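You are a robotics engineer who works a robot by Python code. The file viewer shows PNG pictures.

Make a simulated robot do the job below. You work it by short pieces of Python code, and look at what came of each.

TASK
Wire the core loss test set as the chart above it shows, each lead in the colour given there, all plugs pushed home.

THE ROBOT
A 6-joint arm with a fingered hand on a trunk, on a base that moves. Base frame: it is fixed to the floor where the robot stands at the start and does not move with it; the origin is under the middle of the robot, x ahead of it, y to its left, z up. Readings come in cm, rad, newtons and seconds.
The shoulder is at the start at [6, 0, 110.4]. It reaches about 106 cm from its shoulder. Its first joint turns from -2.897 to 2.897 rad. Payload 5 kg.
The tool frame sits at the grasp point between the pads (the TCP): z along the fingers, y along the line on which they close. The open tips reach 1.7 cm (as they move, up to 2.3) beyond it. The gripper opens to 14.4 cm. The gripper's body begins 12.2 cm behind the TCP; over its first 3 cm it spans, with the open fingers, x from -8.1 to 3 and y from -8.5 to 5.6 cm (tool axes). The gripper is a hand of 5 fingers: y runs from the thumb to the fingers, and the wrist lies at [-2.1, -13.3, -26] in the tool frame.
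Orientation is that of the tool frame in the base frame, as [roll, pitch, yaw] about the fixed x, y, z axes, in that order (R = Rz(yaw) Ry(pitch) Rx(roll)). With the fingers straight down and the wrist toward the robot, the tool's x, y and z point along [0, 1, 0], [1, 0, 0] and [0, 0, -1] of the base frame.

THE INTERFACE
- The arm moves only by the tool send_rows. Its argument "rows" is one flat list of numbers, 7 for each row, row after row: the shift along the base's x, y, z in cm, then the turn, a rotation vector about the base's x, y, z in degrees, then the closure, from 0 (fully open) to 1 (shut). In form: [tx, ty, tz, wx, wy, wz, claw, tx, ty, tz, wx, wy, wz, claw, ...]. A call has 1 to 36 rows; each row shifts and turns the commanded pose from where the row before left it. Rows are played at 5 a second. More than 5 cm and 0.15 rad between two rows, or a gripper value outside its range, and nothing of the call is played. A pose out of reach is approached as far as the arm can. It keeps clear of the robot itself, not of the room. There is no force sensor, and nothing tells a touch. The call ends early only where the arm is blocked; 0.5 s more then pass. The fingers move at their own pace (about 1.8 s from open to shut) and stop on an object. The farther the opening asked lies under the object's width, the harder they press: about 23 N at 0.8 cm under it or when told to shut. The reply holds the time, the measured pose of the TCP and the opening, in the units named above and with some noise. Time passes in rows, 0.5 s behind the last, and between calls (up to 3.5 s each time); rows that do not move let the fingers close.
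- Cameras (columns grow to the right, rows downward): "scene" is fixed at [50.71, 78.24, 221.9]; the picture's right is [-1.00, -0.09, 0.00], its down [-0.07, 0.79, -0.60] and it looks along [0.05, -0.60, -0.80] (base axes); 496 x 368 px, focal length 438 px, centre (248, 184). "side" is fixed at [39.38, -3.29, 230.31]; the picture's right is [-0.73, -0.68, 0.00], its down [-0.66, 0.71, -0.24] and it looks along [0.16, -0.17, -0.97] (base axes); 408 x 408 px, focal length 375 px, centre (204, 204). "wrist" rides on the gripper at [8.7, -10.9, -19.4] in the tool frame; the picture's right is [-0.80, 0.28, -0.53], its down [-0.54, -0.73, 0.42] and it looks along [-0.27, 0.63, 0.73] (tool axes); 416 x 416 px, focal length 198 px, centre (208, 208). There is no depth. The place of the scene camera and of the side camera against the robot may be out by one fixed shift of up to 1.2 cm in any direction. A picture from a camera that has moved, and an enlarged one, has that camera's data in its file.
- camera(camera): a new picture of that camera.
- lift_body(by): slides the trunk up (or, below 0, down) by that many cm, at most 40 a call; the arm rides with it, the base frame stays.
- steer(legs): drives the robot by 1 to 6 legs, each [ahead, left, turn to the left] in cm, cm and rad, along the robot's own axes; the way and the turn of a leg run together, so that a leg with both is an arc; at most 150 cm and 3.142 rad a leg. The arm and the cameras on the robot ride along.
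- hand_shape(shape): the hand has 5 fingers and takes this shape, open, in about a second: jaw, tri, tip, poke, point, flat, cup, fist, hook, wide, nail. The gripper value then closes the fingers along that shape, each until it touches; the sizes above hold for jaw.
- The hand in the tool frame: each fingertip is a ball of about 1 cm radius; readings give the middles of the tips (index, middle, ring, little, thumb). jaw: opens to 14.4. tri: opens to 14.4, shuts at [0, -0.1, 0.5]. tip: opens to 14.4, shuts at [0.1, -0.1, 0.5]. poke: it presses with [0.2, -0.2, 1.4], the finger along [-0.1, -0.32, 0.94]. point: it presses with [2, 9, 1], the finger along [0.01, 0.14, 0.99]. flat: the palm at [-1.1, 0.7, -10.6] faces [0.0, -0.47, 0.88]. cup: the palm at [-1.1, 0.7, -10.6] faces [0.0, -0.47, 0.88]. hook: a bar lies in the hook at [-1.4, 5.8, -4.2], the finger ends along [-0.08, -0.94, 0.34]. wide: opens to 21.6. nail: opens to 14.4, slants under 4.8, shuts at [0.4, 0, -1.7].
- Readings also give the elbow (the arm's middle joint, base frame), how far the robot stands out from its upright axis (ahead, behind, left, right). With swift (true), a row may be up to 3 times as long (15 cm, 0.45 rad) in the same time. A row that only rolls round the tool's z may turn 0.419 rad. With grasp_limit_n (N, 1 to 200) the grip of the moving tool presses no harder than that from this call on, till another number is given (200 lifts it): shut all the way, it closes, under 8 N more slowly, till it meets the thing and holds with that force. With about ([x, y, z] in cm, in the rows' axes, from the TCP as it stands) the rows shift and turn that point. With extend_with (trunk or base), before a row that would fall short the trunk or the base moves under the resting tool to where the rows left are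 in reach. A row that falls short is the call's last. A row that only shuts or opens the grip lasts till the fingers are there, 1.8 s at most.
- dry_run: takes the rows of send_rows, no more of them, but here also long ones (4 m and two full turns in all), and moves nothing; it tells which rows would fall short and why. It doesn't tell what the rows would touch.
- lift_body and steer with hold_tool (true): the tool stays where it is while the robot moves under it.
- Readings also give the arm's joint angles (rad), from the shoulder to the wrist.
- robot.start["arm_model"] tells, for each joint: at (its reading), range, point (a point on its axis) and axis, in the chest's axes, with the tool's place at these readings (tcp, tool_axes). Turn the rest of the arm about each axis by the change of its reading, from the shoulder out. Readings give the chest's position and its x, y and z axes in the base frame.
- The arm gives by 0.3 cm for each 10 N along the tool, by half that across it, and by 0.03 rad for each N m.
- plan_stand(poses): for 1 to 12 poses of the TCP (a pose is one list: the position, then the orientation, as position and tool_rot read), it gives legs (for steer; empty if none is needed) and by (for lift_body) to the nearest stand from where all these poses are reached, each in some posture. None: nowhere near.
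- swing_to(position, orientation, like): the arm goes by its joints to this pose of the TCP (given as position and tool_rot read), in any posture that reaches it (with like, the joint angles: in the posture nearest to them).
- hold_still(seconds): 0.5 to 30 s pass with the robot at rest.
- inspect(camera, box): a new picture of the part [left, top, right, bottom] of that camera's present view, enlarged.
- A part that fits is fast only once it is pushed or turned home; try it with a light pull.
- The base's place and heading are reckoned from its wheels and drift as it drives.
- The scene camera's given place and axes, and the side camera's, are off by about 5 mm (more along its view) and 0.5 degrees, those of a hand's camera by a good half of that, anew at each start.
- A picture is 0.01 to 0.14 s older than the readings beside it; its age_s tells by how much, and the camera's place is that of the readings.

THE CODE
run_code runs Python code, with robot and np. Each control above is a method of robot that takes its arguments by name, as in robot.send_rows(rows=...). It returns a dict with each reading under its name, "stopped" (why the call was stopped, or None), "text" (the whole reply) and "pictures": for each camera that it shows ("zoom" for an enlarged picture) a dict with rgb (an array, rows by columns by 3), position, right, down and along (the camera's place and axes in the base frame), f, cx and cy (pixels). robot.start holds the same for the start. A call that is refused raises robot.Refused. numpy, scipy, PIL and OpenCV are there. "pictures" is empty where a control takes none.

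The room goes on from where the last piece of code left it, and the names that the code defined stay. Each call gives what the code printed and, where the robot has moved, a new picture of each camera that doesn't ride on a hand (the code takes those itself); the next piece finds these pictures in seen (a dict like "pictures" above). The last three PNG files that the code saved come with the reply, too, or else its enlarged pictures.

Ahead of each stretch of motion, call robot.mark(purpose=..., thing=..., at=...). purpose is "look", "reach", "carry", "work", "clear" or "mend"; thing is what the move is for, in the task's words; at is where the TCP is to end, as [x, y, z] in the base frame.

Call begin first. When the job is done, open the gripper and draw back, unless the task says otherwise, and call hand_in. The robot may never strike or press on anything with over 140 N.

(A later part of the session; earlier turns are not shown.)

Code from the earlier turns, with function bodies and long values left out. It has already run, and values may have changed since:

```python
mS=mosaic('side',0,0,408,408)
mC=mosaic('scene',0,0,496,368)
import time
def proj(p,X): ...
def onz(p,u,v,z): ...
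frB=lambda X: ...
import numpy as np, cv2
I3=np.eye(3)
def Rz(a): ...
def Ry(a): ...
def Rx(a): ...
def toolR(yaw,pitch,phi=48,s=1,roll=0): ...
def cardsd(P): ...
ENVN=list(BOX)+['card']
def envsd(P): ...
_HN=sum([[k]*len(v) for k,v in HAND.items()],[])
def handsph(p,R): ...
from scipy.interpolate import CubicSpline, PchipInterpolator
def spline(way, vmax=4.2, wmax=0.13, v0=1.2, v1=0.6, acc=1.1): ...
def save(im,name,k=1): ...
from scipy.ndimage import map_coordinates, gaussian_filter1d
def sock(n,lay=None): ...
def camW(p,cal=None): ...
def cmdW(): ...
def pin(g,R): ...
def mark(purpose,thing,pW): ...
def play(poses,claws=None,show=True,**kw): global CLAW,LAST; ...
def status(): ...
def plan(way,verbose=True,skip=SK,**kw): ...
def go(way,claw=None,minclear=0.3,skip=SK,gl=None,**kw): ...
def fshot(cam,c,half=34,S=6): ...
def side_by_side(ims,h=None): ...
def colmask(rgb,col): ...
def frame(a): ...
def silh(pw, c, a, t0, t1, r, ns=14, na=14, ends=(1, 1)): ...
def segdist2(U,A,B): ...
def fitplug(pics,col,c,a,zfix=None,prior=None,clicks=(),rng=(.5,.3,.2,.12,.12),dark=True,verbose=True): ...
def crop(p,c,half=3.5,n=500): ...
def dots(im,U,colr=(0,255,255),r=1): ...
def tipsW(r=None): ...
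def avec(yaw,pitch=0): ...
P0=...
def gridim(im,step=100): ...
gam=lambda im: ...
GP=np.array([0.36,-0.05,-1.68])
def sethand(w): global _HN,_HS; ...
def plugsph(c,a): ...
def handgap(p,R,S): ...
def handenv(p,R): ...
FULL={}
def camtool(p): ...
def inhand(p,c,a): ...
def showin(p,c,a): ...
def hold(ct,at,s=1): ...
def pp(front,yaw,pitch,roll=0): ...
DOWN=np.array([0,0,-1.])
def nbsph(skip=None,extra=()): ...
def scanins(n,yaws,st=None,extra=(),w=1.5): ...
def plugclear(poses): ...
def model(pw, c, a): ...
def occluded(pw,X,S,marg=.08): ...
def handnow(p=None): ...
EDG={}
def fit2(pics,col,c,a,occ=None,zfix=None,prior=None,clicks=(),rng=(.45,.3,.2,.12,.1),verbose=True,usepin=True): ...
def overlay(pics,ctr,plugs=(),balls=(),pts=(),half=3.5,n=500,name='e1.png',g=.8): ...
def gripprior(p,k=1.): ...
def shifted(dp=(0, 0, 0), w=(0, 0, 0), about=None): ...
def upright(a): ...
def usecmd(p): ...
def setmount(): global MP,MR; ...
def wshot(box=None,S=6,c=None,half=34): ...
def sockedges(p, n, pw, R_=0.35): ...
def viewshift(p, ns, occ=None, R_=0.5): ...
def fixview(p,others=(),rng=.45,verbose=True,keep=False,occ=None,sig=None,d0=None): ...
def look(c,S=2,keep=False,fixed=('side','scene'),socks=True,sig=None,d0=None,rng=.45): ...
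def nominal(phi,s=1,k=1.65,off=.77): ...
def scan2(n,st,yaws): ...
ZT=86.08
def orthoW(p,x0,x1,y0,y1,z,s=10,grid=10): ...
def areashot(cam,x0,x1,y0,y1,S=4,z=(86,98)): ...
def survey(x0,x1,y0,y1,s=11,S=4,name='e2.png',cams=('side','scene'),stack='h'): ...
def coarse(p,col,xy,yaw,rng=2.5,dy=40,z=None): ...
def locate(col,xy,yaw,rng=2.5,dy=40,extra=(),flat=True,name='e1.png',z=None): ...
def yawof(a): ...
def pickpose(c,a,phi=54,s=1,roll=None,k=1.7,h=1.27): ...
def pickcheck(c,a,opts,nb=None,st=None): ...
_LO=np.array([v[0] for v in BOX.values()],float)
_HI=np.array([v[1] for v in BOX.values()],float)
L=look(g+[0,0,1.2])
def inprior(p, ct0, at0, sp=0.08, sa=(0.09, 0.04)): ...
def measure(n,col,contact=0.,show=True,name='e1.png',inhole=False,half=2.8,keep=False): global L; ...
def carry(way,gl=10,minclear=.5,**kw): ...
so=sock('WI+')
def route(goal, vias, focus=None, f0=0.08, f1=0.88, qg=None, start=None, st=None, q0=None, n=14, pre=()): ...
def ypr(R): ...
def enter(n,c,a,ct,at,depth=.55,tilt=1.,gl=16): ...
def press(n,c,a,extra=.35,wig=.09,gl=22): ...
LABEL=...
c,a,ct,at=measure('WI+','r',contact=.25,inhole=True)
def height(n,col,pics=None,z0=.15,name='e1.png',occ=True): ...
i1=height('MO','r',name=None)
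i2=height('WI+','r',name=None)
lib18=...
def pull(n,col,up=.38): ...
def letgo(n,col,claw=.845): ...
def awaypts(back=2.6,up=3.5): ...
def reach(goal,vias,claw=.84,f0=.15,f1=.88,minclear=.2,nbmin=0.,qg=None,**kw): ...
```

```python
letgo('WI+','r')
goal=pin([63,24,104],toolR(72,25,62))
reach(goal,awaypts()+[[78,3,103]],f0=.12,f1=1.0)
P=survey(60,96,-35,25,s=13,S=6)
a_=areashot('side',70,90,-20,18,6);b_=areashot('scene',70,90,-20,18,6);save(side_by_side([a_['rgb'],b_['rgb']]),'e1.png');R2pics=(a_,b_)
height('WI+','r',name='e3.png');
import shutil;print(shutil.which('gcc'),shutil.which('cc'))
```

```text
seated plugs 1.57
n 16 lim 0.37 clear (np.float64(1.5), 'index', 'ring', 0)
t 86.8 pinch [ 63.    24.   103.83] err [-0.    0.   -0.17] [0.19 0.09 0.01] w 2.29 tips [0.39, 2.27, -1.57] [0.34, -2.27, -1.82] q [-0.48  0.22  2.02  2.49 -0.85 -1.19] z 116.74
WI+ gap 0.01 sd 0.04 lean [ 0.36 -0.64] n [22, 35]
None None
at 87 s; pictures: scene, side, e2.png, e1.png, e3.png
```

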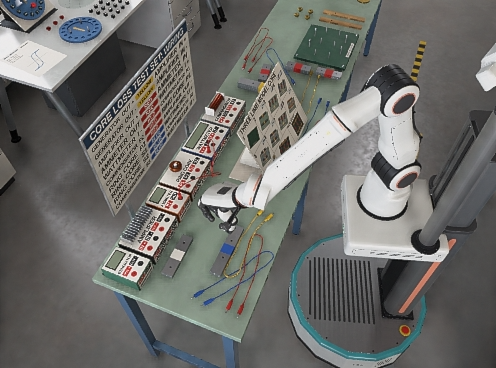

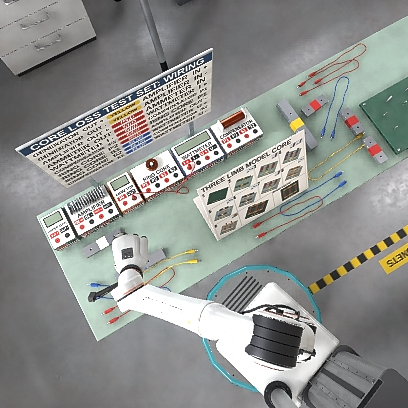

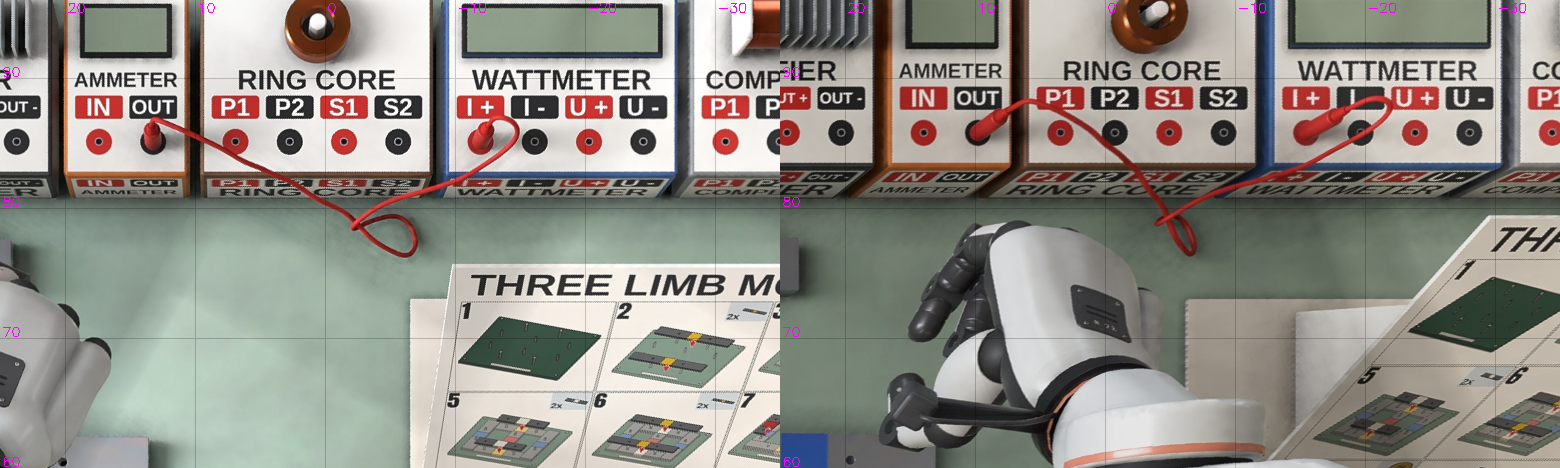

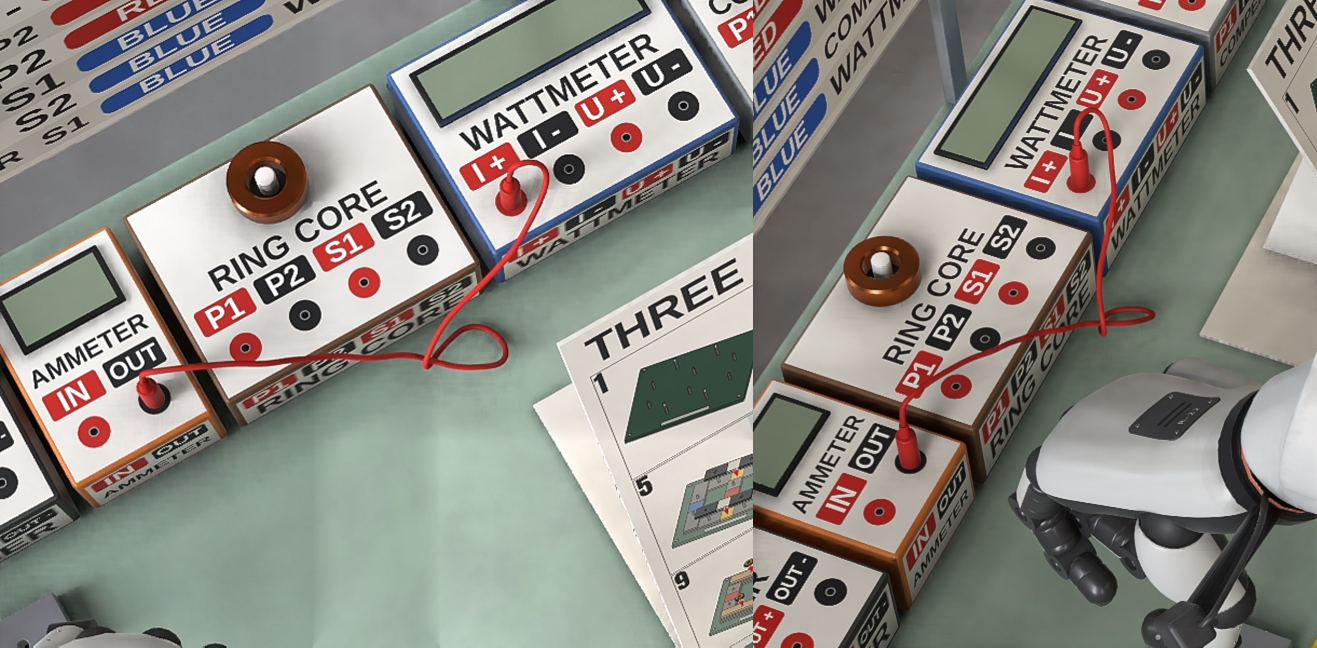

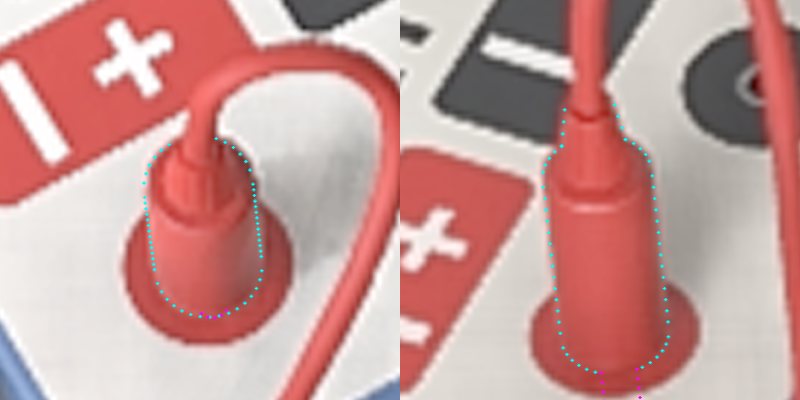

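```python
lib19=r'''
def trace(p,col,A,B,z=None):
    z=ZT+.25 if z is None else z;pw=camW(p);mk=cv2.GaussianBlur(colmask(p['rgb'],col),(0,0),1.);x=(A[0]-3.8*A[1])[:2];d=-A[1][:2];end=(B[0]-3.8*B[1])[:2];out=[x]
    for it in range(260):
        an=np.arctan2(d[1],d[0])+np.radians(np.linspace(-30,30,31));D=np.c_[np.cos(an),np.sin(an)];ts=np.linspace(.3,1.5,7)
        Q=x+D[:,None]*ts[None,:,None];U=proj(pw,np.concatenate([Q,np.full(Q.shape[:2]+(1,),z)],-1))
        sc=map_coordinates(mk,[U[...,1],U[...,0]],order=1).clip(0,.4).mean(1)-.12*np.linspace(-1,1,31)**2*.5;d=D[sc.argmax()];x=x+.4*d;out.append(x)
        if it>60 and np.linalg.norm(x-end)<.5:break
    out=np.array(out+[end]);s=np.r_[0,np.cumsum(np.linalg.norm(np.diff(out,axis=0),axis=1))];return out,s[-1]
def rvs(R):
    v=np.stack([R[:,2,1]-R[:,1,2],R[:,0,2]-R[:,2,0],R[:,1,0]-R[:,0,1]],1)/2;s=np.linalg.norm(v,axis=1);c=(np.einsum('ijj->i',R)-1)/2
    return v*(np.arctan2(s,c)/np.maximum(s,1e-9))[:,None]
def skews(v):
    K=np.zeros(v.shape[:-1]+(3,3));K[...,0,1]=-v[...,2];K[...,0,2]=v[...,1];K[...,1,0]=v[...,2];K[...,1,2]=-v[...,0];K[...,2,0]=-v[...,1];K[...,2,1]=v[...,0];return K
def exps(v):
    t=np.linalg.norm(v,axis=1)[:,None,None]+1e-12;K=skews(v);return I3+np.sin(t)/t*K+(1-np.cos(t))/t**2*(K@K)
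def envgrad(P):
    c=(_LO+_HI)/2;d=P[:,None]-c;q=np.abs(d)-(_HI-_LO)/2;qp=np.maximum(q,0);o=np.linalg.norm(qp,axis=-1);s=o+np.minimum(q.max(-1),0)
    n=np.where((o>1e-9)[...,None],qp/np.maximum(o,1e-9)[...,None],np.eye(3)[q.argmax(-1)])*np.sign(d)
    s=np.c_[s,np.full(len(P),9.)];n=np.concatenate([n,np.zeros((len(P),1,3))],1)
    near=(P[:,0]>52)&(P[:,0]<75)&(P[:,1]>-51)&(P[:,1]<-4.5)&(P[:,2]<114)
    if near.any():
        Pn=P[near];m=len(Pn);v=cardsd(np.vstack([Pn,Pn+[.01,0,0],Pn+[0,.01,0],Pn+[0,0,.01]])).reshape(4,m);g=(v[1:]-v[0]).T;s[near,-1]=v[0];n[near,-1]=g/(np.linalg.norm(g,axis=1)[:,None]+1e-9)
    return s,n
class Rod:
    # bodies: plug A, N segments, plug B.  units: cm, weight of 1 cm of cord
    def __init__(s,pts,A,B,N=24,EI=600,tw=1.,mp=12,mu=.4):
        L=np.r_[0,np.cumsum(np.linalg.norm(np.diff(pts,axis=0),axis=1))];u=np.linspace(0,L[-1],N+1);X=np.c_[np.interp(u,L,pts[:,0]),np.interp(u,L,pts[:,1]),np.full(N+1,ZT+.4)]
        s.aA=A[1].copy();s.aB=B[1].copy();s.e=np.vstack([-3.8*s.aA,np.diff(X,axis=0),3.8*s.aB]);s.M=N+2;s.l=L[-1]/N;s.N=N
        s.x0=X[0]+3.8*s.aA+[0,0,.2];s.Q=np.tile(I3,(s.M,1,1));t=s.e/np.linalg.norm(s.e,axis=1)[:,None];t=t[1:]+t[:-1];t/=np.linalg.norm(t,axis=1)[:,None]
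        k=np.full(N+1,EI/s.l);s.K=k[:,None,None]*(I3+(tw-1)*t[:,:,None]*t[:,None,:])
        b=[0,0]+list(range(1,N+1))+[N+1]*2;f=[0.05,.63]+[.5]*N+[.37,.95];s.b=np.array(b);s.r=np.array([.6,.6]+[.2]*N+[.6,.6]);s.w=np.array([mp/2]*2+[s.l]*N+[mp/2]*2)
        s.C=(np.arange(s.M)[None]<s.b[:,None])*1.;s.C[np.arange(len(b)),s.b]=f;s.mu=mu;s.fix={};s.lam=None;s.kc=400.;s.posts=[];s.selfc=True
        I,J=np.triu_indices(N,4);s.I=I+1;s.J=J+1;s.Cn=np.tril(np.ones((s.M+1,s.M)),-1)
    def copy(s):
        import copy;return copy.deepcopy(s)
    def nodes(s,x0=None,Q=None):
        x0=s.x0 if x0 is None else x0;Q=s.Q if Q is None else Q;v=np.einsum('ijk,ik->ij',Q,s.e);return x0+s.Cn@v,v
    def plug(s,k):
        X,v=s.nodes();return (X[0],s.Q[0]@s.aA) if k==0 else (X[-1],s.Q[-1]@s.aB)
    def frame(s,k):
        a=s.aA if k==0 else s.aB;return s.Q[0 if k==0 else -1]@Rz(np.arctan2(a[1],a[0]))
    def setfix(s,k,c,F):
        a=s.aA if k==0 else s.aB;s.fix[k]=(np.array(c,float),F@Rz(np.arctan2(a[1],a[0])).T)
    def jac(s,C,v):
        J=np.zeros((len(C),3,s.M+1,3));J[:,:,0]=I3;J[:,:,1:]=-np.einsum('pm,mij->pimj',C,skews(v));return J.reshape(len(C),3,-1)
    def ev(s,x0,Q,H=False):
        X,v=s.nodes(x0,Q);P=x0+s.C@v;n=3*(s.M+1);rho=rvs(Q[:-1].transpose(0,2,1)@Q[1:]);m=np.einsum('ijk,ik->ij',s.K,rho);E=.5*(rho*m).sum()+s.w@P[:,2]
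        sd,nr=envgrad(P)
        if s.posts:
            po=np.array(s.posts);dd=P[:,None]-po;dd[...,2]-=dd[...,2].clip(0,3.4);dn=np.linalg.norm(dd,axis=-1)+1e-9;sd=np.c_[sd,dn-.75];nr=np.concatenate([nr,dd/dn[...,None]],1)
        pen=np.maximum(s.r[:,None]-sd,0);E+=.5*s.kc*(pen**2).sum();fn=s.kc*(pen[...,None]*nr).sum(1)
        dth=rvs(Q[s.b]@s.Qp[s.b].transpose(0,2,1));u=P-s.Pp-s.r[:,None]*np.cross(dth,s.np_);u-=s.np_*(u*s.np_).sum(1)[:,None];un=np.sqrt((u*u).sum(1)+.004**2);E+=s.mu*(s.lam*un).sum()
        fx=[]
        for k,(c,Qd) in s.fix.items():
            i=0 if k==0 else s.M-1;dp=X[0 if k==0 else -1]-c;dr=rvs((Q[i]@Qd.T)[None])[0];E+=.5*3e3*dp@dp+.5*2e5*dr@dr;fx.append((k,i,dp,dr))
        act=[]
        if s.selfc:
            r=X[s.I]-X[s.J];d1=v[s.I];d2=v[s.J];nearp=np.nonzero(((r+.5*(d1-d2))**2).sum(1)<(s.l+.7)**2)[0]
            if len(nearp):
                r=r[nearp];d1=d1[nearp];d2=d2[nearp];a=(d1*d1).sum(1);e=(d2*d2).sum(1);b=(d1*d2).sum(1);c=(d1*r).sum(1);f=(d2*r).sum(1)
                t1=((b*f-c*e)/(a*e-b*b+1e-6)).clip(0,1);t2=((b*t1+f)/e).clip(0,1);t1=((b*t2-c)/a).clip(0,1);dd=r+t1[:,None]*d1-t2[:,None]*d2;dn=np.linalg.norm(dd,axis=1)+1e-9;pp_=np.maximum(.6-dn,0);E+=.5*s.kc*(pp_**2).sum()
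                act=[(s.I[nearp[i]],s.J[nearp[i]],t1[i],t2[i],dd[i]/dn[i],pp_[i]) for i in np.nonzero(pp_)[0]]
        if not H:return E
        J=s.jac(s.C,v);F=-fn.copy();F[:,2]+=s.w;W=s.kc*np.einsum('pk,pki,pkj->pij',(pen>0)*1.,nr,nr)
        Jf=J.copy();idx=np.arange(len(P));Jf.reshape(len(P),3,-1,3)[idx,:,s.b+1]+=s.r[:,None,None]*skews(s.np_);wf=s.mu*s.lam/un;T=I3-s.np_[:,:,None]*s.np_[:,None,:]
        g=np.einsum('pin,pi->n',J,F)+np.einsum('pin,pi->n',Jf,wf[:,None]*u);J2=J.reshape(-1,n);Hh=J2.T@(W@J).reshape(-1,n)+Jf.reshape(-1,n).T@((wf[:,None,None]*T)@Jf).reshape(-1,n)
        Sk=skews(rho);A=(I3-.5*Sk+Sk@Sk/12)@Q[:-1].transpose(0,2,1);gm=np.einsum('ijk,ij->ik',A,m);Hm=A.transpose(0,2,1)@s.K@A;G=g.reshape(-1,3);G[2:]+=gm;G[1:-1]-=gm;H4=Hh.reshape(s.M+1,3,s.M+1,3);i=np.arange(1,s.M)
        H4[i,:,i]+=Hm;H4[i+1,:,i+1]+=Hm;H4[i,:,i+1]-=Hm;H4[i+1,:,i]-=Hm;Fa=s.C.T@F
        for k,i,dp,dr in fx:
            Cx=s.Cn[[0 if k==0 else -1]];Jx=s.jac(Cx,v)[0];g+=3e3*Jx.T@dp;Hh+=3e3*Jx.T@Jx;G[i+1]+=2e5*dr;H4[i+1,:,i+1]+=2e5*I3;Fa+=Cx.T*3e3*dp
        for i,j,t1,t2,nn,p_ in act:
            Cx=(s.Cn[i]-s.Cn[j]).copy();Cx[i]+=t1;Cx[j]-=t2;Jx=nn@s.jac(Cx[None],v)[0];g-=s.kc*p_*Jx;Hh+=s.kc*np.outer(Jx,Jx)
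        i=np.arange(1,s.M+1);H4[i,:,i]+=np.maximum(-(Fa*v).sum(1),0)[:,None,None]*I3*.5
        return E,g,Hh,J2,fn,P
    def step(s,its=8):
        X,v=s.nodes();s.Pp=s.x0+s.C@v;s.Qp=s.Q.copy()
        if s.lam is None:s.lam=s.w.copy();s.np_=np.tile([0,0,1.],(len(s.w),1))
        for it in range(its):
            E,g,H,J2,fn,P=s.ev(s.x0,s.Q,True);d=-np.linalg.solve(H+.02*J2.T@J2+1e-2*np.eye(len(g)),g);mv=np.abs(J2@d).max();al=min(1,.45/mv,.25/np.abs(d[3:]).max())
            for _ in range(5):
                x0=s.x0+al*d[:3];Q=exps(al*d[3:].reshape(-1,3))@s.Q
                if s.ev(x0,Q)<E:s.x0,s.Q=x0,Q;break
                al*=.35
            if mv<.01:break
        fn=s.ev(s.x0,s.Q,True)[4];l=np.linalg.norm(fn,axis=1);s.np_=np.where(l[:,None]>1e-6,fn/np.maximum(l,1e-6)[:,None],s.np_);s.lam=.5*s.lam+.5*np.minimum(l,200)
    def move(s,k,way,ds=.5,settle=6):
        c,a=s.plug(k);W=[(c,s.frame(k))]+list(way);tr=[]
        for c,F in spline(W,vmax=ds,wmax=.05,v0=ds,v1=ds):s.setfix(k,c,F);s.step();tr.append(s.nodes()[0])
        for _ in range(settle):s.step()
        return tr
    def free(s,k,n=15):
        s.fix.pop(k,None)
        for _ in range(n):s.step()
    def apex(s):return s.nodes()[0][s.M//2]
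    def say(s,k=1):
        c,a=s.plug(k);return 'plug %s yaw %.0f pitch %.0f apex %s'%(np.round(c,1),yawof(a),np.degrees(-np.arcsin(a[2].clip(-1,1))),np.round(s.apex(),1))
def PF(yaw,pitch=0,roll=0):return Rz(np.radians(yaw))@Ry(np.radians(pitch))@Rx(np.radians(roll))
def drawrods(rods,x0,x1,y0,y1,s=9,bg=None,cols=((255,0,255),(0,200,255),(255,140,0),(0,0,0),(0,255,0),(255,255,255))):
    im=orthoW(bg or mS,x0,x1,y0,y1,ZT+.6,s).copy();im=(im*.6+90).astype(np.uint8);f=lambda X:np.c_[(y1-X[:,1])*s,(x1-X[:,0])*s].astype(np.int32)
    for i,X in enumerate(rods):
        X=X.nodes()[0] if isinstance(X,Rod) else X;c=cols[i%len(cols)];cv2.polylines(im,[f(X)],False,c,1,cv2.LINE_AA)
        for sl in (slice(0,2),slice(-2,None)):cv2.polylines(im,[f(X[sl])],False,c,4,cv2.LINE_AA)
        cv2.circle(im,tuple(int(t) for t in f(X)[-1]),4,c,1)
    return im
'''
open('lib19.py','w').write(lib19);exec(lib19)
P0.update(R2a=('r',[73.2,14.3],9),R2b=('r',[74,10.2],6))
PLUG={}
for k,(col,xy,yaw) in P0.items():
    c=onz(camW(mS),*proj(mS,frB(np.r_[xy,85.3])),ZT+.6);c,a,_=coarse(mS,col,c[:2]-1.3*avec(yaw)[:2],yaw,.8,12)
    PLUG[k]=fit2([mS,mC] if k!='B3a' else [mS],col,c,a,zfix=ZT+.6,verbose=False)
PLUG['Y2b']=(np.array([57.3,-81.3,ZT+.6]),avec(-88))
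for k,(c,a) in PLUG.items():print(k,c[:2],round(yawof(a)),end='; ')
TR={}
for ld,col in (('R2','r'),('R1','r'),('B1','b'),('Y1','y'),('R3','r'),('B2','b'),('B3','b'),('R4','r'),('R5','r'),('Y2','y')):
    TR[ld],ln=trace(mS,col,PLUG[ld+'a'],PLUG[ld+'b']);print(ld,round(ln,1),end=' ')
rods=[Rod(TR[k],PLUG[k+'a'],PLUG[k+'b']) for k in TR]
save(drawrods(rods,40,102,-112,52,9),'e1.png')
```

```text
B1a [63.54 42.91] 56; B1b [59.38 44.18] 52; R1a [51.73 42.91] 89; R1b [47.84 42.92] 90; Y1a [54.7   2.66] -97; Y1b [50.97  4.2 ] -105; R3a [ 51.36 -21.37] 90; R3b [ 47.26 -21.01] 86; B2a [ 52.3  -63.47] -90; B2b [ 48.45 -62.79] -84; B3a [ 69.77 -66.4 ] 130; B3b [ 66.69 -69.  ] 131; R4a [ 95.04 -77.14] 94; R4b [ 91.04 -77.4 ] 93; R5a [ 93.21 -70.61] 98; R5b [ 89.58 -68.93] 87; Y2a [ 61.6  -80.67] -85; R2a [73.06 14.26] 9; R2b [73.82 10.18] 7; Y2b [ 57.3 -81.3] -88; R2 53.5 R1 53.5 B1 53.3 Y1 53.5 R3 53.5 B2 53.3 B3 53.2 R4 53.3 R5 53.8 Y2 53.8
at 87 s; pictures: e1.png
```

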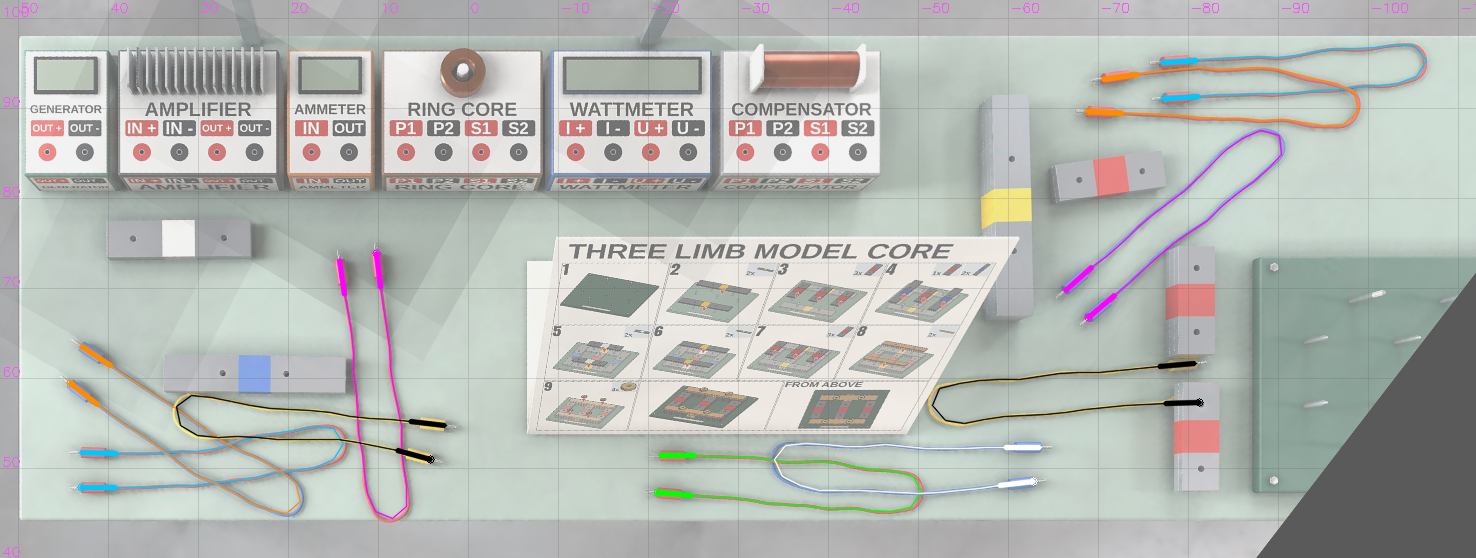

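```python
import os;print(os.cpu_count())
def replay(**kw):
    r_=Rod(TR['R2'],PLUG['R2a'],PLUG['R2b'],**kw);r_.step(20);so=sock('MO');out=[]
    r_.move(0,[(np.array([73.2,14.15,89.2]),PF(8.6)),(np.array([74.5,14,93.5]),PF(25,18)),(np.array([80.5,13.3,96]),PF(78,60)),(so+[0,0,2.1],PF(105,77))]);out.append(r_.copy())
    r_.move(0,[(so+[0,0,1.8],PF(75,90))]);r_.move(0,[(so,PF(87,90))]);out.append(r_.copy())
    c,a=r_.plug(1);F=r_.frame(1);dy=yawof(a)
    r_.move(1,[(np.array([69.8,18,ZT+.7]),Rz(np.radians(85-dy))@F)]);out.append(r_.copy())
    r_.free(1,25);out.append(r_.copy());return out
print('seen: A plug (75.9,11) 125 apex (72,-10) | B apex (66.5,-1) | C apex (73,-5) | D plug (68.8,18.4) 129 apex (77,-7)')
ims=[]
for kw in (dict(EI=200,mu=.3,mp=12),dict(EI=600,mu=.3,mp=20),dict(EI=1500,mu=.3,mp=30),dict(EI=400,mu=.15,mp=30,tw=3)):
    t0=time.time();o=replay(**kw);print(kw,round(time.time()-t0,1))
    for x in o:print('   ',x.say())
    ims.append(drawrods(o,42,96,-20,25,8))
save(np.hstack(ims),'e1.png')
```

```text
2
seen: A plug (75.9,11) 125 apex (72,-10) | B apex (66.5,-1) | C apex (73,-5) | D plug (68.8,18.4) 129 apex (77,-7)
{'EI': 200, 'mu': 0.3, 'mp': 12} 2.0
    plug [74.  11.3 86.7] yaw 53 pitch -1 apex [62.1 15.4 87.7]
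    plug [73.8 11.5 86.7] yaw 59 pitch -1 apex [62.1 15.8 87.5]
    plug [69.8 18.  86.8] yaw 85 pitch -1 apex [62.  15.9 87.5]
    plug [72.9 17.  86.7] yaw 77 pitch -1 apex [61.9 15.9 87.5]
{'EI': 600, 'mu': 0.3, 'mp': 20} 2.4
    plug [76.2 11.1 86.7] yaw 67 pitch -1 apex [63.4 13.9 86.3]
    plug [78.  10.4 86.7] yaw 60 pitch -1 apex [63.1 14.2 86.1]
    plug [69.8 18.  86.8] yaw 85 pitch -1 apex [61.5 14.  86.2]
    plug [73.3 17.4 86.7] yaw 95 pitch -1 apex [61.5 14.  86.2]
{'EI': 1500, 'mu': 0.3, 'mp': 30} 2.3
    plug [80.  14.9 86.7] yaw 95 pitch -2 apex [68.1 -5.2 92.1]
    plug [80.  16.2 86.7] yaw 96 pitch -2 apex [69.  -5.8 92.6]
    plug [69.8 18.  86.8] yaw 85 pitch -2 apex [69.3 -6.1 93.2]
    plug [69.5 19.9 86.7] yaw 124 pitch -2 apex [79.2 -6.8 87. ]
{'EI': 400, 'mu': 0.15, 'mp': 30, 'tw': 3} 1.9
    plug [76.3 11.3 86.7] yaw 77 pitch -1 apex [63.3 12.1 86.2]
    plug [77.7 11.1 86.7] yaw 72 pitch -1 apex [62.3 12.4 86.2]
    plug [69.8 18.  86.8] yaw 85 pitch -1 apex [61.5 12.1 86.2]
    plug [73.1 17.6 86.7] yaw 104 pitch -1 apex [61.6 11.9 86.2]
at 87 s; pictures: e1.png
```

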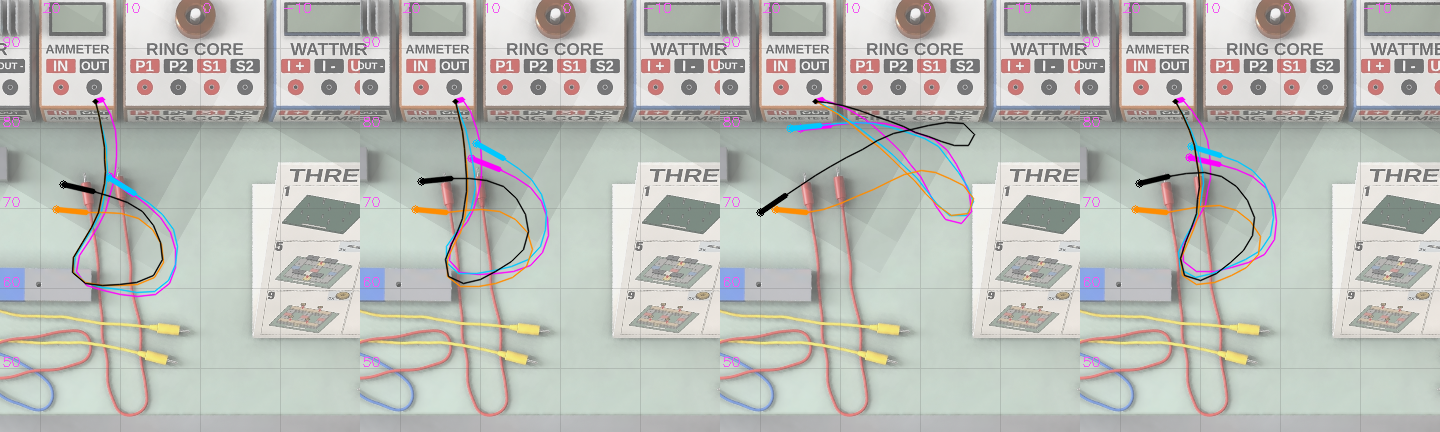

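```python
def cost(o):
    e=[]
    for x,(pc,py,ap) in zip(o,(((75.9,11),126,(72,-10)),((75.85,11),125,(66.5,-1)),(None,None,(72.5,-5.5)),((68.8,18.4),129,(77.5,-7)))):
        c,a=x.plug(1);A=x.apex();U=proj(camW(mS),A);A2=onz(camW(mS),*U,ZT+.6)
        e.append(np.linalg.norm(A2[:2]-ap)/3)
        if pc:e+=[np.linalg.norm(c[:2]-pc)/1.5,abs(yawof(a)-py)/12]
    return np.sqrt(np.mean(np.square(e)))
res=[];t0=time.time()
for EI in (1500,3000,6000):
    for mp in (30,70,150):
        for mu in (.25,.5):
            for tw in (.7,1.3):
                o=replay(EI=EI,mp=mp,mu=mu,tw=tw);res.append((cost(o),dict(EI=EI,mp=mp,mu=mu,tw=tw),o))
res.sort(key=lambda x:x[0]);print(time.time()-t0)
for c_,kw,o in res[:8]:print(round(c_,2),kw)
for x in res[0][2]:print(x.say())
save(np.hstack([drawrods(o,55,96,-20,25,8) for _,_,o in res[:4]]),'e1.png')
```

```text
100.47120428085327
1.05 {'EI': 1500, 'mp': 70, 'mu': 0.25, 'tw': 1.3}
1.13 {'EI': 1500, 'mp': 70, 'mu': 0.25, 'tw': 0.7}
1.44 {'EI': 1500, 'mp': 150, 'mu': 0.25, 'tw': 1.3}
1.45 {'EI': 1500, 'mp': 30, 'mu': 0.5, 'tw': 1.3}
1.55 {'EI': 1500, 'mp': 30, 'mu': 0.5, 'tw': 0.7}
1.73 {'EI': 1500, 'mp': 70, 'mu': 0.5, 'tw': 1.3}
1.73 {'EI': 1500, 'mp': 150, 'mu': 0.25, 'tw': 0.7}
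1.86 {'EI': 1500, 'mp': 70, 'mu': 0.5, 'tw': 0.7}
plug [74.6 11.9 86.6] yaw 123 pitch -2 apex [67.4 -4.8 93.4]
plug [74.6 12.2 86.6] yaw 128 pitch -2 apex [68.1 -5.1 93.7]
plug [69.8 18.  86.8] yaw 85 pitch -2 apex [69.  -6.1 95.2]
plug [69.  19.3 86.6] yaw 125 pitch -1 apex [79.  -7.1 86.9]
at 87 s; pictures: e1.png
```

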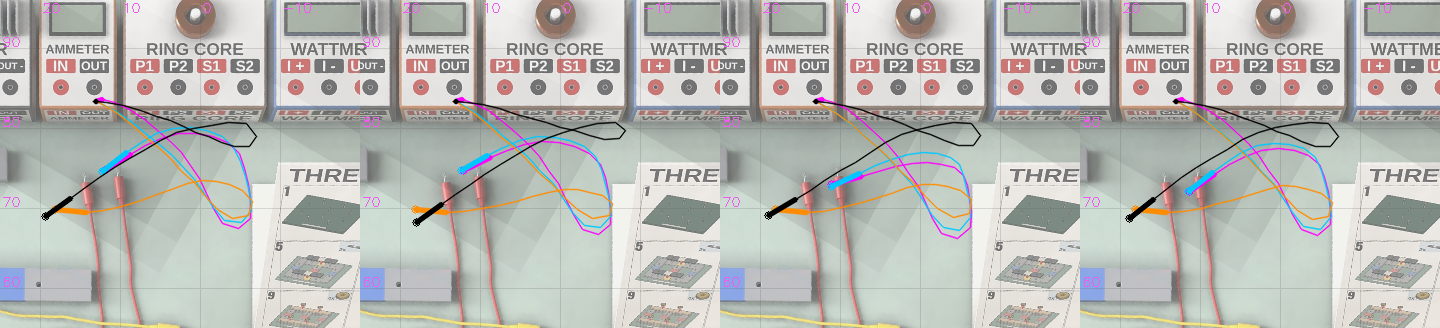

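```python
res=[]
for EI in (1000,1300,1700):
    for mp in (40,60):
        for mu in (.18,.28):
            o=replay(EI=EI,mp=mp,mu=mu,tw=1.);res.append((cost(o),dict(EI=EI,mp=mp,mu=mu,tw=1.),o))
res.sort(key=lambda x:x[0])
for c_,kw,o in res[:5]:print(round(c_,2),kw,o[1].say())
lib20=r'''
def mkrod(ld,**kw):
    r_=Rod(TR[ld],PLUG[ld+'a'],PLUG[ld+'b'],**dict(RP,**kw));r_.posts=[sock(n)+[0,0,.3] for n in FULL];r_.step(15);return r_
def handok(c,a,phi=64,s=1):
    if abs(a[2])>.25:return -9,'tilted'
    sethand(2.2);g,R=pickpose(c,a,phi,s);P=pin(g,R);Hs=handsph(*P);D=envsd(Hs[:,:3])-Hs[:,3:4]
    sup=envsd(np.array([c-1.3*a]))[0].argmin();fing=np.array([n in('thumb','index') for n in _HN]);D[fing&(D[:,sup]>-.05),sup]=9;i,j=np.unravel_index(D.argmin(),D.shape)
    return round(float(D[i,j]),1),_HN[i]+'-'+ENVN[j]
def simcarry(r_,k,n,yaw,vias,yaw0=None,f0=.08,f1=.85,roll=0):
    c,a=r_.plug(k);y0=yawof(a) if yaw0 is None else yaw0;so=sock(n);X=np.array([c,c+[0,0,2.5]]+[np.array(v,float) for v in vias]+[so+[0,0,2.],so]);s=np.r_[0,np.cumsum(np.linalg.norm(np.diff(X,axis=0),axis=1))];s/=s[-1];cv=PchipInterpolator(s,X)
    F0=r_.frame(k);off=PF(y0).T@F0;way=[]
    for u in np.linspace(0,1,25)[1:]:
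        v=np.clip((u-f0)/(f1-f0),0,1);v=.5*v+.5*v*v*(3-2*v);way.append((cv(u),PF(y0+v*(yaw-y0),90*v,roll*np.sin(np.pi*v))@off))
    r_.move(k,way,settle=15);return r_
'''
open('lib20.py','w').write(lib20);exec(lib20)
RP=res[0][1]
outs=[]
for ld,k,n,yaw,vias in (('R1',1,'MI',100,[[62,33,96],[78,20,98]]),('R1',1,'AO+',100,[[62,38,96],[78,29,98]]),('R1',1,'AO-',100,[[62,38,96],[78,25,98]]),('R1',1,'RP2',95,[[62,30,96],[78,8,100]]),
    ('B1',1,'RS1',90,[[68,32,96],[79,8,101]]),('B1',1,'WU+',80,[[68,32,96],[79,8,102],[83,-12,102]])):
    r_=simcarry(mkrod(ld),k,n,yaw,vias);print(ld,n,r_.say(1-k),handok(*r_.plug(1-k)));X=r_.nodes()[0];outs.append(X if k==0 else X[::-1])
save(np.hstack([drawrods(outs[:4],40,100,-30,52,9),drawrods(outs[4:],40,100,-30,52,9)]),'e1.png')
```

```text
0.96 {'EI': 1000, 'mp': 40, 'mu': 0.28, 'tw': 1.0} plug [75.2 12.4 86.6] yaw 127 pitch -1 apex [68.5 -4.6 88.7]
1.14 {'EI': 1300, 'mp': 60, 'mu': 0.28, 'tw': 1.0} plug [74.1 11.8 86.6] yaw 132 pitch -2 apex [68.2 -5.  92.5]
1.54 {'EI': 1700, 'mp': 60, 'mu': 0.28, 'tw': 1.0} plug [75.3 12.9 86.6] yaw 116 pitch -1 apex [67.6 -5.2 96.4]
1.56 {'EI': 1000, 'mp': 60, 'mu': 0.28, 'tw': 1.0} plug [73.6 10.9 86.6] yaw 139 pitch -1 apex [68.5 -4.6 88.9]
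1.59 {'EI': 1000, 'mp': 60, 'mu': 0.18, 'tw': 1.0} plug [76.6 14.  86.6] yaw 118 pitch -1 apex [68.7 -4.8 88.6]
R1 MI plug [52.6 41.4 86.7] yaw 109 pitch -2 apex [59.1 16.1 93.3] (1.0, 'curl-bl')
R1 AO+ plug [52.3 43.1 86.7] yaw 108 pitch -2 apex [60.8 17.6 92.9] (1.5, 'curl-bl')
R1 AO- plug [52.3 43.  86.7] yaw 109 pitch -2 apex [59.7 17.4 93. ] (1.5, 'curl-bl')
R1 RP2 plug [56.9 39.5 86.6] yaw 90 pitch 1 apex [68.7 13.3 86.5] (0.5, 'curl-bl')
B1 RS1 plug [64.  41.  86.6] yaw 43 pitch 1 apex [67.4 15.6 87.5] (0.7, 'curl-bl')
B1 WU+ plug [69.  25.2 86.7] yaw 111 pitch -2 apex [75.5 -3.9 86.4] (-0.8, 'index-wh')
at 87 s; pictures: e1.png
```

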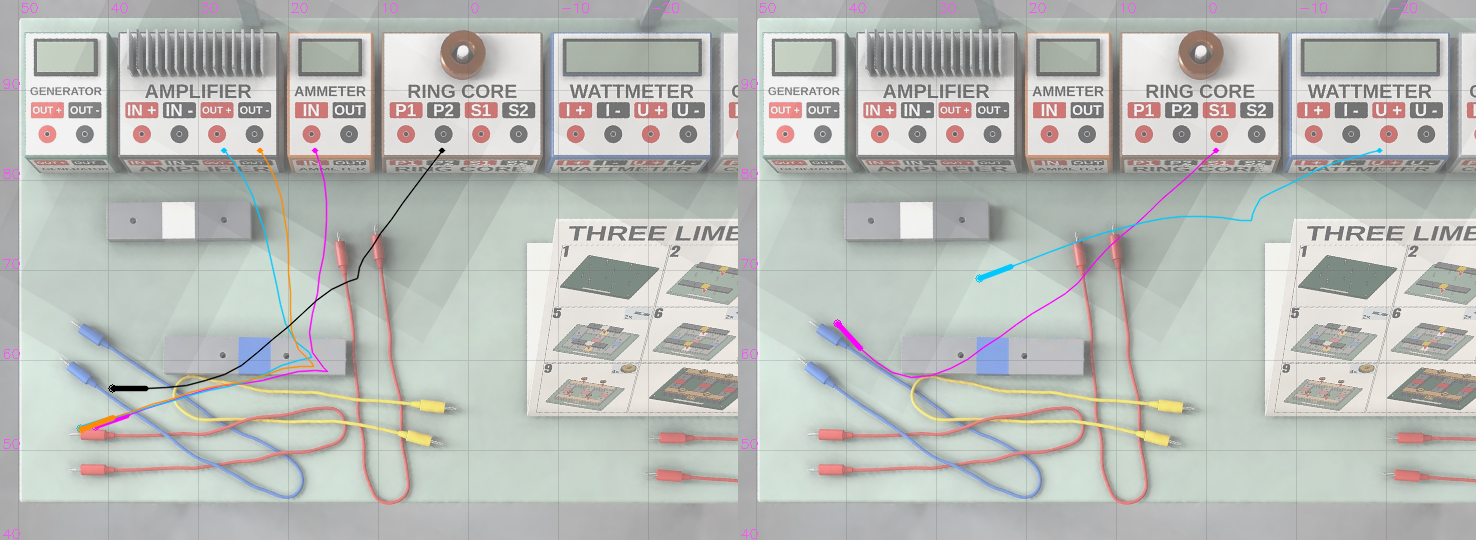

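```python
lib21=r'''
from scipy.linalg import block_diag
def segseg(X1,v1,X2,v2):
    r=X1[:,None]-X2[None];d1=v1[:,None];d2=v2[None];I,J=np.nonzero(((r+.5*(d1-d2))**2).sum(-1)<(.5*np.linalg.norm(d1,axis=-1)+.5*np.linalg.norm(d2,axis=-1)+1.3)**2)
    r=r[I,J];d1=v1[I];d2=v2[J];a=(d1*d1).sum(1);e=(d2*d2).sum(1);b=(d1*d2).sum(1);c=(d1*r).sum(1);f=(d2*r).sum(1)
    t1=((b*f-c*e)/(a*e-b*b+1e-6)).clip(0,1);t2=((b*t1+f)/e).clip(0,1);t1=((b*t2-c)/a).clip(0,1);return I,J,t1,t2,r+t1[:,None]*d1-t2[:,None]*d2
class Pile:
    def __init__(s,rods):s.R=dict(rods);s.mu=.3;s.prev=None
    def copy(s):
        import copy;return copy.deepcopy(s)
    def contacts(s,S):
        ks=list(s.R);G={k:s.R[k].nodes(*S[k]) for k in ks};out=[]
        for i,a in enumerate(ks):
            for b in ks[i+1:]:
                I,J,t1,t2,dd=segseg(G[a][0][:-1],G[a][1],G[b][0][:-1],G[b][1]);dn=np.linalg.norm(dd,axis=1)+1e-9
                rad=lambda r_,I,t:np.where(I==0,np.clip(.3+(1-t)*.9,.3,.6),np.where(I==r_.M-1,np.clip(.3+t*.9,.3,.6),.3))
                pen=rad(s.R[a],I,t1)+rad(s.R[b],J,t2)-dn
                for m in np.nonzero(pen>0)[0]:out.append((a,b,I[m],J[m],t1[m],t2[m],dd[m]/dn[m],pen[m]))
        return out,G
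    def energy(s,S):return sum(s.R[k].ev(*S[k]) for k in s.R)+sum(200*c[7]**2 for c in s.contacts(S)[0])
    def step(s,its=8):
        ks=list(s.R);off=np.r_[0,np.cumsum([3*(s.R[k].M+1) for k in ks])];sl={k:slice(off[i],off[i+1]) for i,k in enumerate(ks)}
        for r_ in s.R.values():
            X,v=r_.nodes();r_.Pp=r_.x0+r_.C@v;r_.Qp=r_.Q.copy()
            if r_.lam is None:r_.lam=r_.w.copy();r_.np_=np.tile([0,0,1.],(len(r_.w),1))
        for it in range(its):
            S={k:(s.R[k].x0,s.R[k].Q) for k in ks};ev={k:s.R[k].ev(*S[k],True) for k in ks};E=sum(e[0] for e in ev.values());g=np.concatenate([ev[k][1] for k in ks]);H=block_diag(*[ev[k][2]+.02*ev[k][3].T@ev[k][3] for k in ks]);cs,G=s.contacts(S)
            for a,b,i,j,t1,t2,nn,p_ in cs:
                Jx=np.zeros(len(g))
                for k,ii,t,sg in ((a,i,t1,1),(b,j,t2,-1)):
                    Cx=s.R[k].Cn[ii].copy();Cx[ii]+=t;Jx[sl[k]]=sg*nn@s.R[k].jac(Cx[None],G[k][1])[0]
                E+=200*p_**2;g-=400*p_*Jx;H+=400*np.outer(Jx,Jx)
            d=-np.linalg.solve(H+1e-2*np.eye(len(g)),g);mv=max(np.abs(ev[k][3]@d[sl[k]]).max() for k in ks);al=min(1,.3/mv,.25/max(np.abs(d[sl[k]][3:]).max() for k in ks))
            for _ in range(5):
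                S2={k:(S[k][0]+al*d[sl[k]][:3],exps(al*d[sl[k]][3:].reshape(-1,3))@S[k][1]) for k in ks}
                if s.energy(S2)<E:
                    for k in ks:s.R[k].x0,s.R[k].Q=S2[k]
                    break
                al*=.35
            if mv<.015:break
        for r_ in s.R.values():
            fn=r_.ev(r_.x0,r_.Q,True)[4];l=np.linalg.norm(fn,axis=1);r_.np_=np.where(l[:,None]>1e-6,fn/np.maximum(l,1e-6)[:,None],r_.np_);r_.lam=.5*r_.lam+.5*np.minimum(l,200)
    def use(s,ld):
        # view of one lead whose steps move the whole pile
        pile=s;r_=s.R[ld]
        class V:
            plug=r_.plug;frame=r_.frame;setfix=r_.setfix;nodes=r_.nodes;say=r_.say
            def step(self,its=8):pile.step(its)
            def move(self,k,way,ds=.5,settle=6):return Rod.move(self,k,way,ds,settle)
        return V()
    def say(s):
        for k,r_ in s.R.items():
            for e in (0,1):
                if e not in r_.fix:c,a=r_.plug(e);print('   ',k+'ab'[e],np.round(c,1),round(yawof(a)),handok(c,a),end='')
        print()
def weave(lds,over):
    # over(a,b,xy) -> True if lead a lies on top there
    rods={k:Rod(TR[k],PLUG[k+'a'],PLUG[k+'b'],**RP) for k in lds};Z={k:np.zeros(rods[k].M+1) for k in lds}
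    for i,a in enumerate(lds):
        for b in lds[i+1:]:
            Xa,va=rods[a].nodes();Xb,vb=rods[b].nodes();I,J,t1,t2,dd=segseg(Xa[:-1],va,Xb[:-1],vb)
            for m in np.nonzero(np.linalg.norm(dd,axis=1)<.01)[0]:
                xy=(Xa[I[m]]+t1[m]*va[I[m]])[:2];top=over(a,b,xy);k,ii=(a,I[m]) if top else (b,J[m]);Z[k][ii:ii+2]=.6
    for k,r_ in rods.items():
        r_.e[:,2]+=np.diff(Z[k]);r_.posts=[sock(n)+[0,0,.3] for n in FULL]
    p=Pile(rods)
    for _ in range(12):p.step()
    return p
def overpic(a,b,xy,p=None):
    p=p or mS;U=proj(camW(p),np.r_[xy,ZT+.55]);px=cv2.getRectSubPix(p['rgb'],(3,3),(float(U[0]),float(U[1])));sc={c:colmask(px,c).mean() for c in 'rby'};top=sc[a[0].lower()]>sc[b[0].lower()]
    print(a,b,np.round(xy,1),'top',a if top else b,end='; ');return top
'''
open('lib21.py','w').write(lib21);exec(lib21)
RP=dict(EI=1150,mp=45,mu=.28,tw=1.)
def overL(a,b,xy):
    if (a,b)==('R1','B1'):top=not any(np.linalg.norm(xy-np.array(q))<2.5 for q in ((51.7,33.6),(48.4,27.8)))
    elif (a,b)==('R1','Y1'):top=xy[1]>18
    else:top=False
    print(a,b,np.round(xy,1),top,end='; ');return top
PL0=weave(['R1','B1','Y1'],overL);print();PL0.say()
save(orthoW(mS,42,66,8,46,ZT+.4,22,0),'e2.png')
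t0=time.time();ims=[]
for ld,k,n,yaw,vias in (('R1',1,'MI',100,[[60,36,97],[78,20,99]]),('R1',0,'MI',100,[[60,36,97],[78,20,99]]),('B1',1,'RS1',90,[[68,32,96],[79,8,101]]),('Y1',0,'AI+',-130,[[62,10,96],[78,30,98]])):
    p=PL0.copy();simcarry(p.use(ld),k,n,yaw,vias);print(ld,k,n,end=':');p.say();ims.append(drawrods(list(p.R.values()),40,92,-8,52,7,cols=((255,0,0),(0,0,255),(160,130,0))))
print(time.time()-t0);save(np.hstack(ims),'e1.png')
```

```text
R1 B1 [51.7 33.6] False; R1 B1 [52.6 26.7] True; R1 B1 [49.6 20.7] True; R1 B1 [48.3 28.2] False; R1 Y1 [53.4 24.1] True; R1 Y1 [53.1 14.1] False; B1 Y1 [56.6 32.3] False; B1 Y1 [53.4 28. ] False; 
    R1a [51.7 42.9 86.7] 89 (1.9, 'curl-table')    R1b [47.8 42.9 86.6] 89 (1.9, 'curl-table')    B1a [63.5 42.9 86.6] 56 (1.0, 'curl-bl')    B1b [59.4 44.2 86.6] 52 (1.9, 'curl-table')    Y1a [54.7  2.7 86.6] -97 (1.9, 'curl-table')    Y1b [51.   4.2 86.6] -105 (1.9, 'curl-table')
R1 1 MI:    R1a [53.1 41.7 86.6] 98 (1.1, 'curl-bl')    B1a [65.  41.7 86.7] 46 (0.9, 'curl-bl')    B1b [60.4 43.4 86.6] 77 (0.9, 'curl-bl')    Y1a [54.5  2.7 86.6] -103 (1.9, 'curl-table')    Y1b [50.8  4.4 86.7] -124 (1.9, 'curl-table')
R1 0 MI:    R1b [46.4 43.  86.7] 131 (1.9, 'curl-table')    B1a [64.3 41.4 86.6] 51 (0.8, 'curl-bl')    B1b [60.4 43.  86.6] 79 (0.8, 'curl-bl')    Y1a [54.9  2.7 86.6] -96 (1.9, 'curl-table')    Y1b [51.   4.1 86.7] -110 (1.9, 'curl-table')
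B1 1 RS1:    R1a [51.4 42.6 86.6] 123 (1.7, 'curl-bl')    R1b [48.5 41.8 86.6] 146 (1.9, 'curl-table')    B1a [65.1 39.9 86.6] 35 (0.7, 'curl-bl')    Y1a [56.2  2.4 86.6] -98 (1.9, 'curl-bl')    Y1b [52.8  3.6 86.6] -98 (1.9, 'curl-table')
Y1 0 AI+:    R1a [51.5 42.9 86.7] 91 (1.9, 'curl-table')    R1b [47.8 42.9 86.7] 89 (1.9, 'curl-table')    B1a [63.5 42.9 86.6] 55 (1.0, 'curl-bl')    B1b [59.4 44.2 86.6] 52 (1.9, 'curl-table')    Y1b [50.5  5.  86.6] -111 (1.9, 'curl-table')
55.82214426994324
at 87 s; pictures: e2.png, e1.png
```

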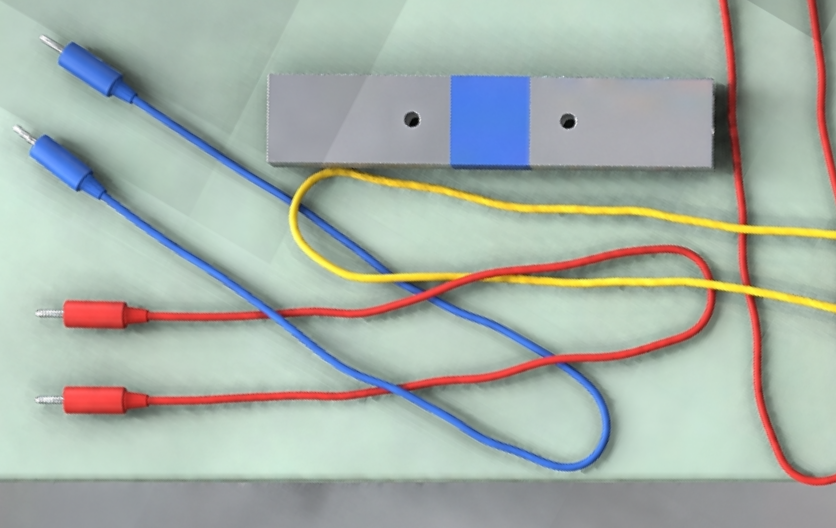

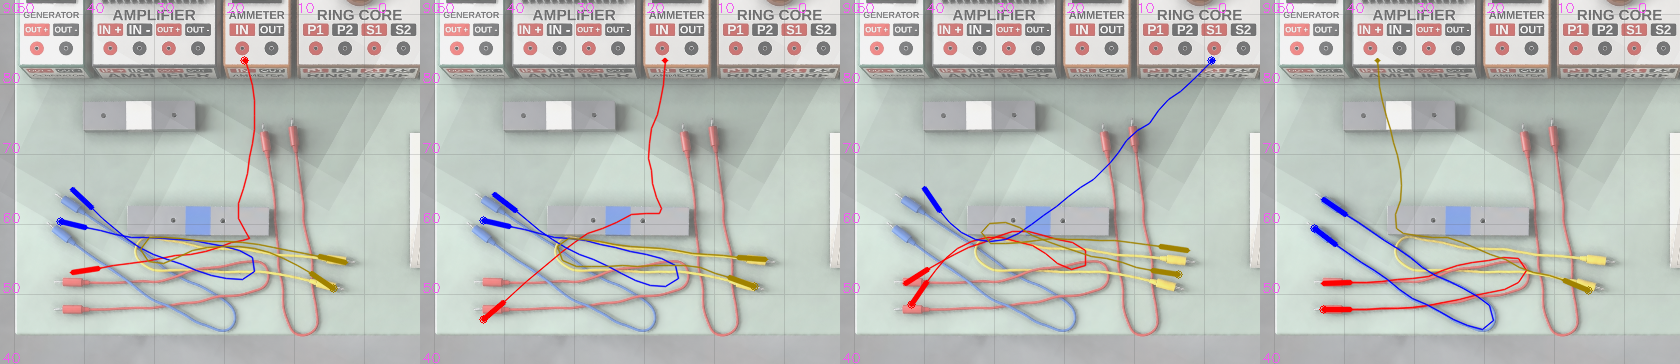

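```python
lib22=r'''
def restheight(c,a,phi,s,roll,obst,k=1.7,dy=0.,w=2.0,dyaw=0):
    sethand(w);R=toolR(yawof(a)+dyaw,0,phi,s,roll);g=c-k*a+dy*np.cross([0,0,1.],a);tips=np.array([[.35,(w+2)/2,-1.52],[.35,-(w+2)/2,-1.84]])-GP;th=(tips@R.T)[:,2];h0=max(1.22-th[0],1.36-th[1]);why='nails'
    for h in np.arange(h0,h0+2.5,.05):
        g[2]=c[2]-.6+h;Hs=handsph(*pin(g,R));D=envsd(Hs[:,:3])-Hs[:,3:4];m=D.min();nm=_HN[D.min(1).argmin()]+'-'+ENVN[D.min(0).argmin()]
        if obst is not None:
            D2=np.linalg.norm(Hs[:,None,:3]-obst[None,:,:3],axis=-1)-Hs[:,3:4]-obst[None,:,3]
            if D2.min()<m:m=D2.min();nm=_HN[D2.min(1).argmin()]+'-plug'
        if m>-.02:break
        why=nm
    return h,h+th-[1.22,1.36],why
def bestroll(c,a,phi,s,obst,**kw):
    o=[]
    for roll in range(-14,15,2):
        for dy in (-.25,0,.25):
            h,t,why=restheight(c,a,phi,s,roll,obst,dy=dy,**kw);o.append((max(t)+.3*t.sum()+.1*abs(dy),roll,dy,h,t,why))
    return min(o,key=lambda x:x[0])
def others(k,gone=()):return np.vstack([plugsph(*v) for j,v in PLUG.items() if j!=k and j not in gone and j[:2]!='R2'])
'''
open('lib22.py','w').write(lib22);exec(lib22)
for k,(c,a) in PLUG.items():
    if k[:2] in('R2',):continue
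    s_=''
    for s in (1,-1):
        if s<0 and k[:2] not in('Y1','B2','Y2','B3'):continue
        _,roll,dy,h,t,why=bestroll(c,a,62,s,others(k));s_+=' | s%d roll %d dy %.2f h %.2f nails up %s %s'%(s,roll,dy,h,t,why)
    print(k,s_)
save(np.hstack([orthoW(mS,62,100,-110,-55,ZT+.4,17,10),orthoW(mC,62,100,-110,-55,ZT+.4,17,10)[:,:600]]),'e1.png')
```

```text
B1a  | s1 roll 4 dy 0.00 h 1.51 nails up [0.   0.42] nails
B1b  | s1 roll -2 dy 0.25 h 1.34 nails up [0.05 0.05] index-plug
R1a  | s1 roll 4 dy -0.25 h 1.51 nails up [0.   0.42] nails
R1b  | s1 roll -6 dy 0.25 h 1.48 nails up [0.33 0.05] index-plug
Y1a  | s1 roll -6 dy 0.25 h 1.48 nails up [0.33 0.05] index-plug | s-1 roll -4 dy 0.25 h 1.50 nails up [0.   0.42] nails
Y1b  | s1 roll 4 dy -0.25 h 1.56 nails up [0.05 0.47] thumb-plug | s-1 roll 8 dy -0.25 h 1.49 nails up [0.42 0.  ] nails
R3a  | s1 roll -14 dy 0.25 h 2.80 nails up [1.93 1.1 ] thumb-plug
R3b  | s1 roll -6 dy 0.00 h 1.43 nails up [0.28 0.  ] nails
B2a  | s1 roll 0 dy 0.00 h 1.87 nails up [0.5  0.64] index-plug | s-1 roll -4 dy 0.00 h 1.50 nails up [0.   0.42] nails
B2b  | s1 roll 2 dy 0.00 h 1.44 nails up [0.   0.28] nails | s-1 roll 6 dy 0.00 h 1.42 nails up [0.28 0.  ] nails
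B3a  | s1 roll 4 dy -0.25 h 1.51 nails up [0.   0.42] nails | s-1 roll 8 dy 0.00 h 1.49 nails up [0.42 0.  ] nails
B3b  | s1 roll -6 dy 0.25 h 1.43 nails up [0.28 0.  ] nails | s-1 roll -4 dy 0.00 h 1.50 nails up [0.   0.42] nails
R4a  | s1 roll 4 dy 0.00 h 1.51 nails up [0.   0.42] nails
R4b  | s1 roll -6 dy 0.25 h 1.43 nails up [0.28 0.  ] nails
R5a  | s1 roll -2 dy -0.25 h 1.34 nails up [0.05 0.05] thumb-plug
R5b  | s1 roll 0 dy 0.00 h 1.97 nails up [0.6  0.74] index-plug
Y2a  | s1 roll -2 dy 0.00 h 3.74 nails up [2.45 2.45] index-redA | s-1 roll 2 dy 0.00 h 3.73 nails up [2.45 2.45] thumb-redA
Y2b  | s1 roll -2 dy 0.00 h 3.74 nails up [2.45 2.45] index-redA | s-1 roll 2 dy 0.00 h 3.73 nails up [2.45 2.45] index-redA
at 87 s; pictures: e1.png
```

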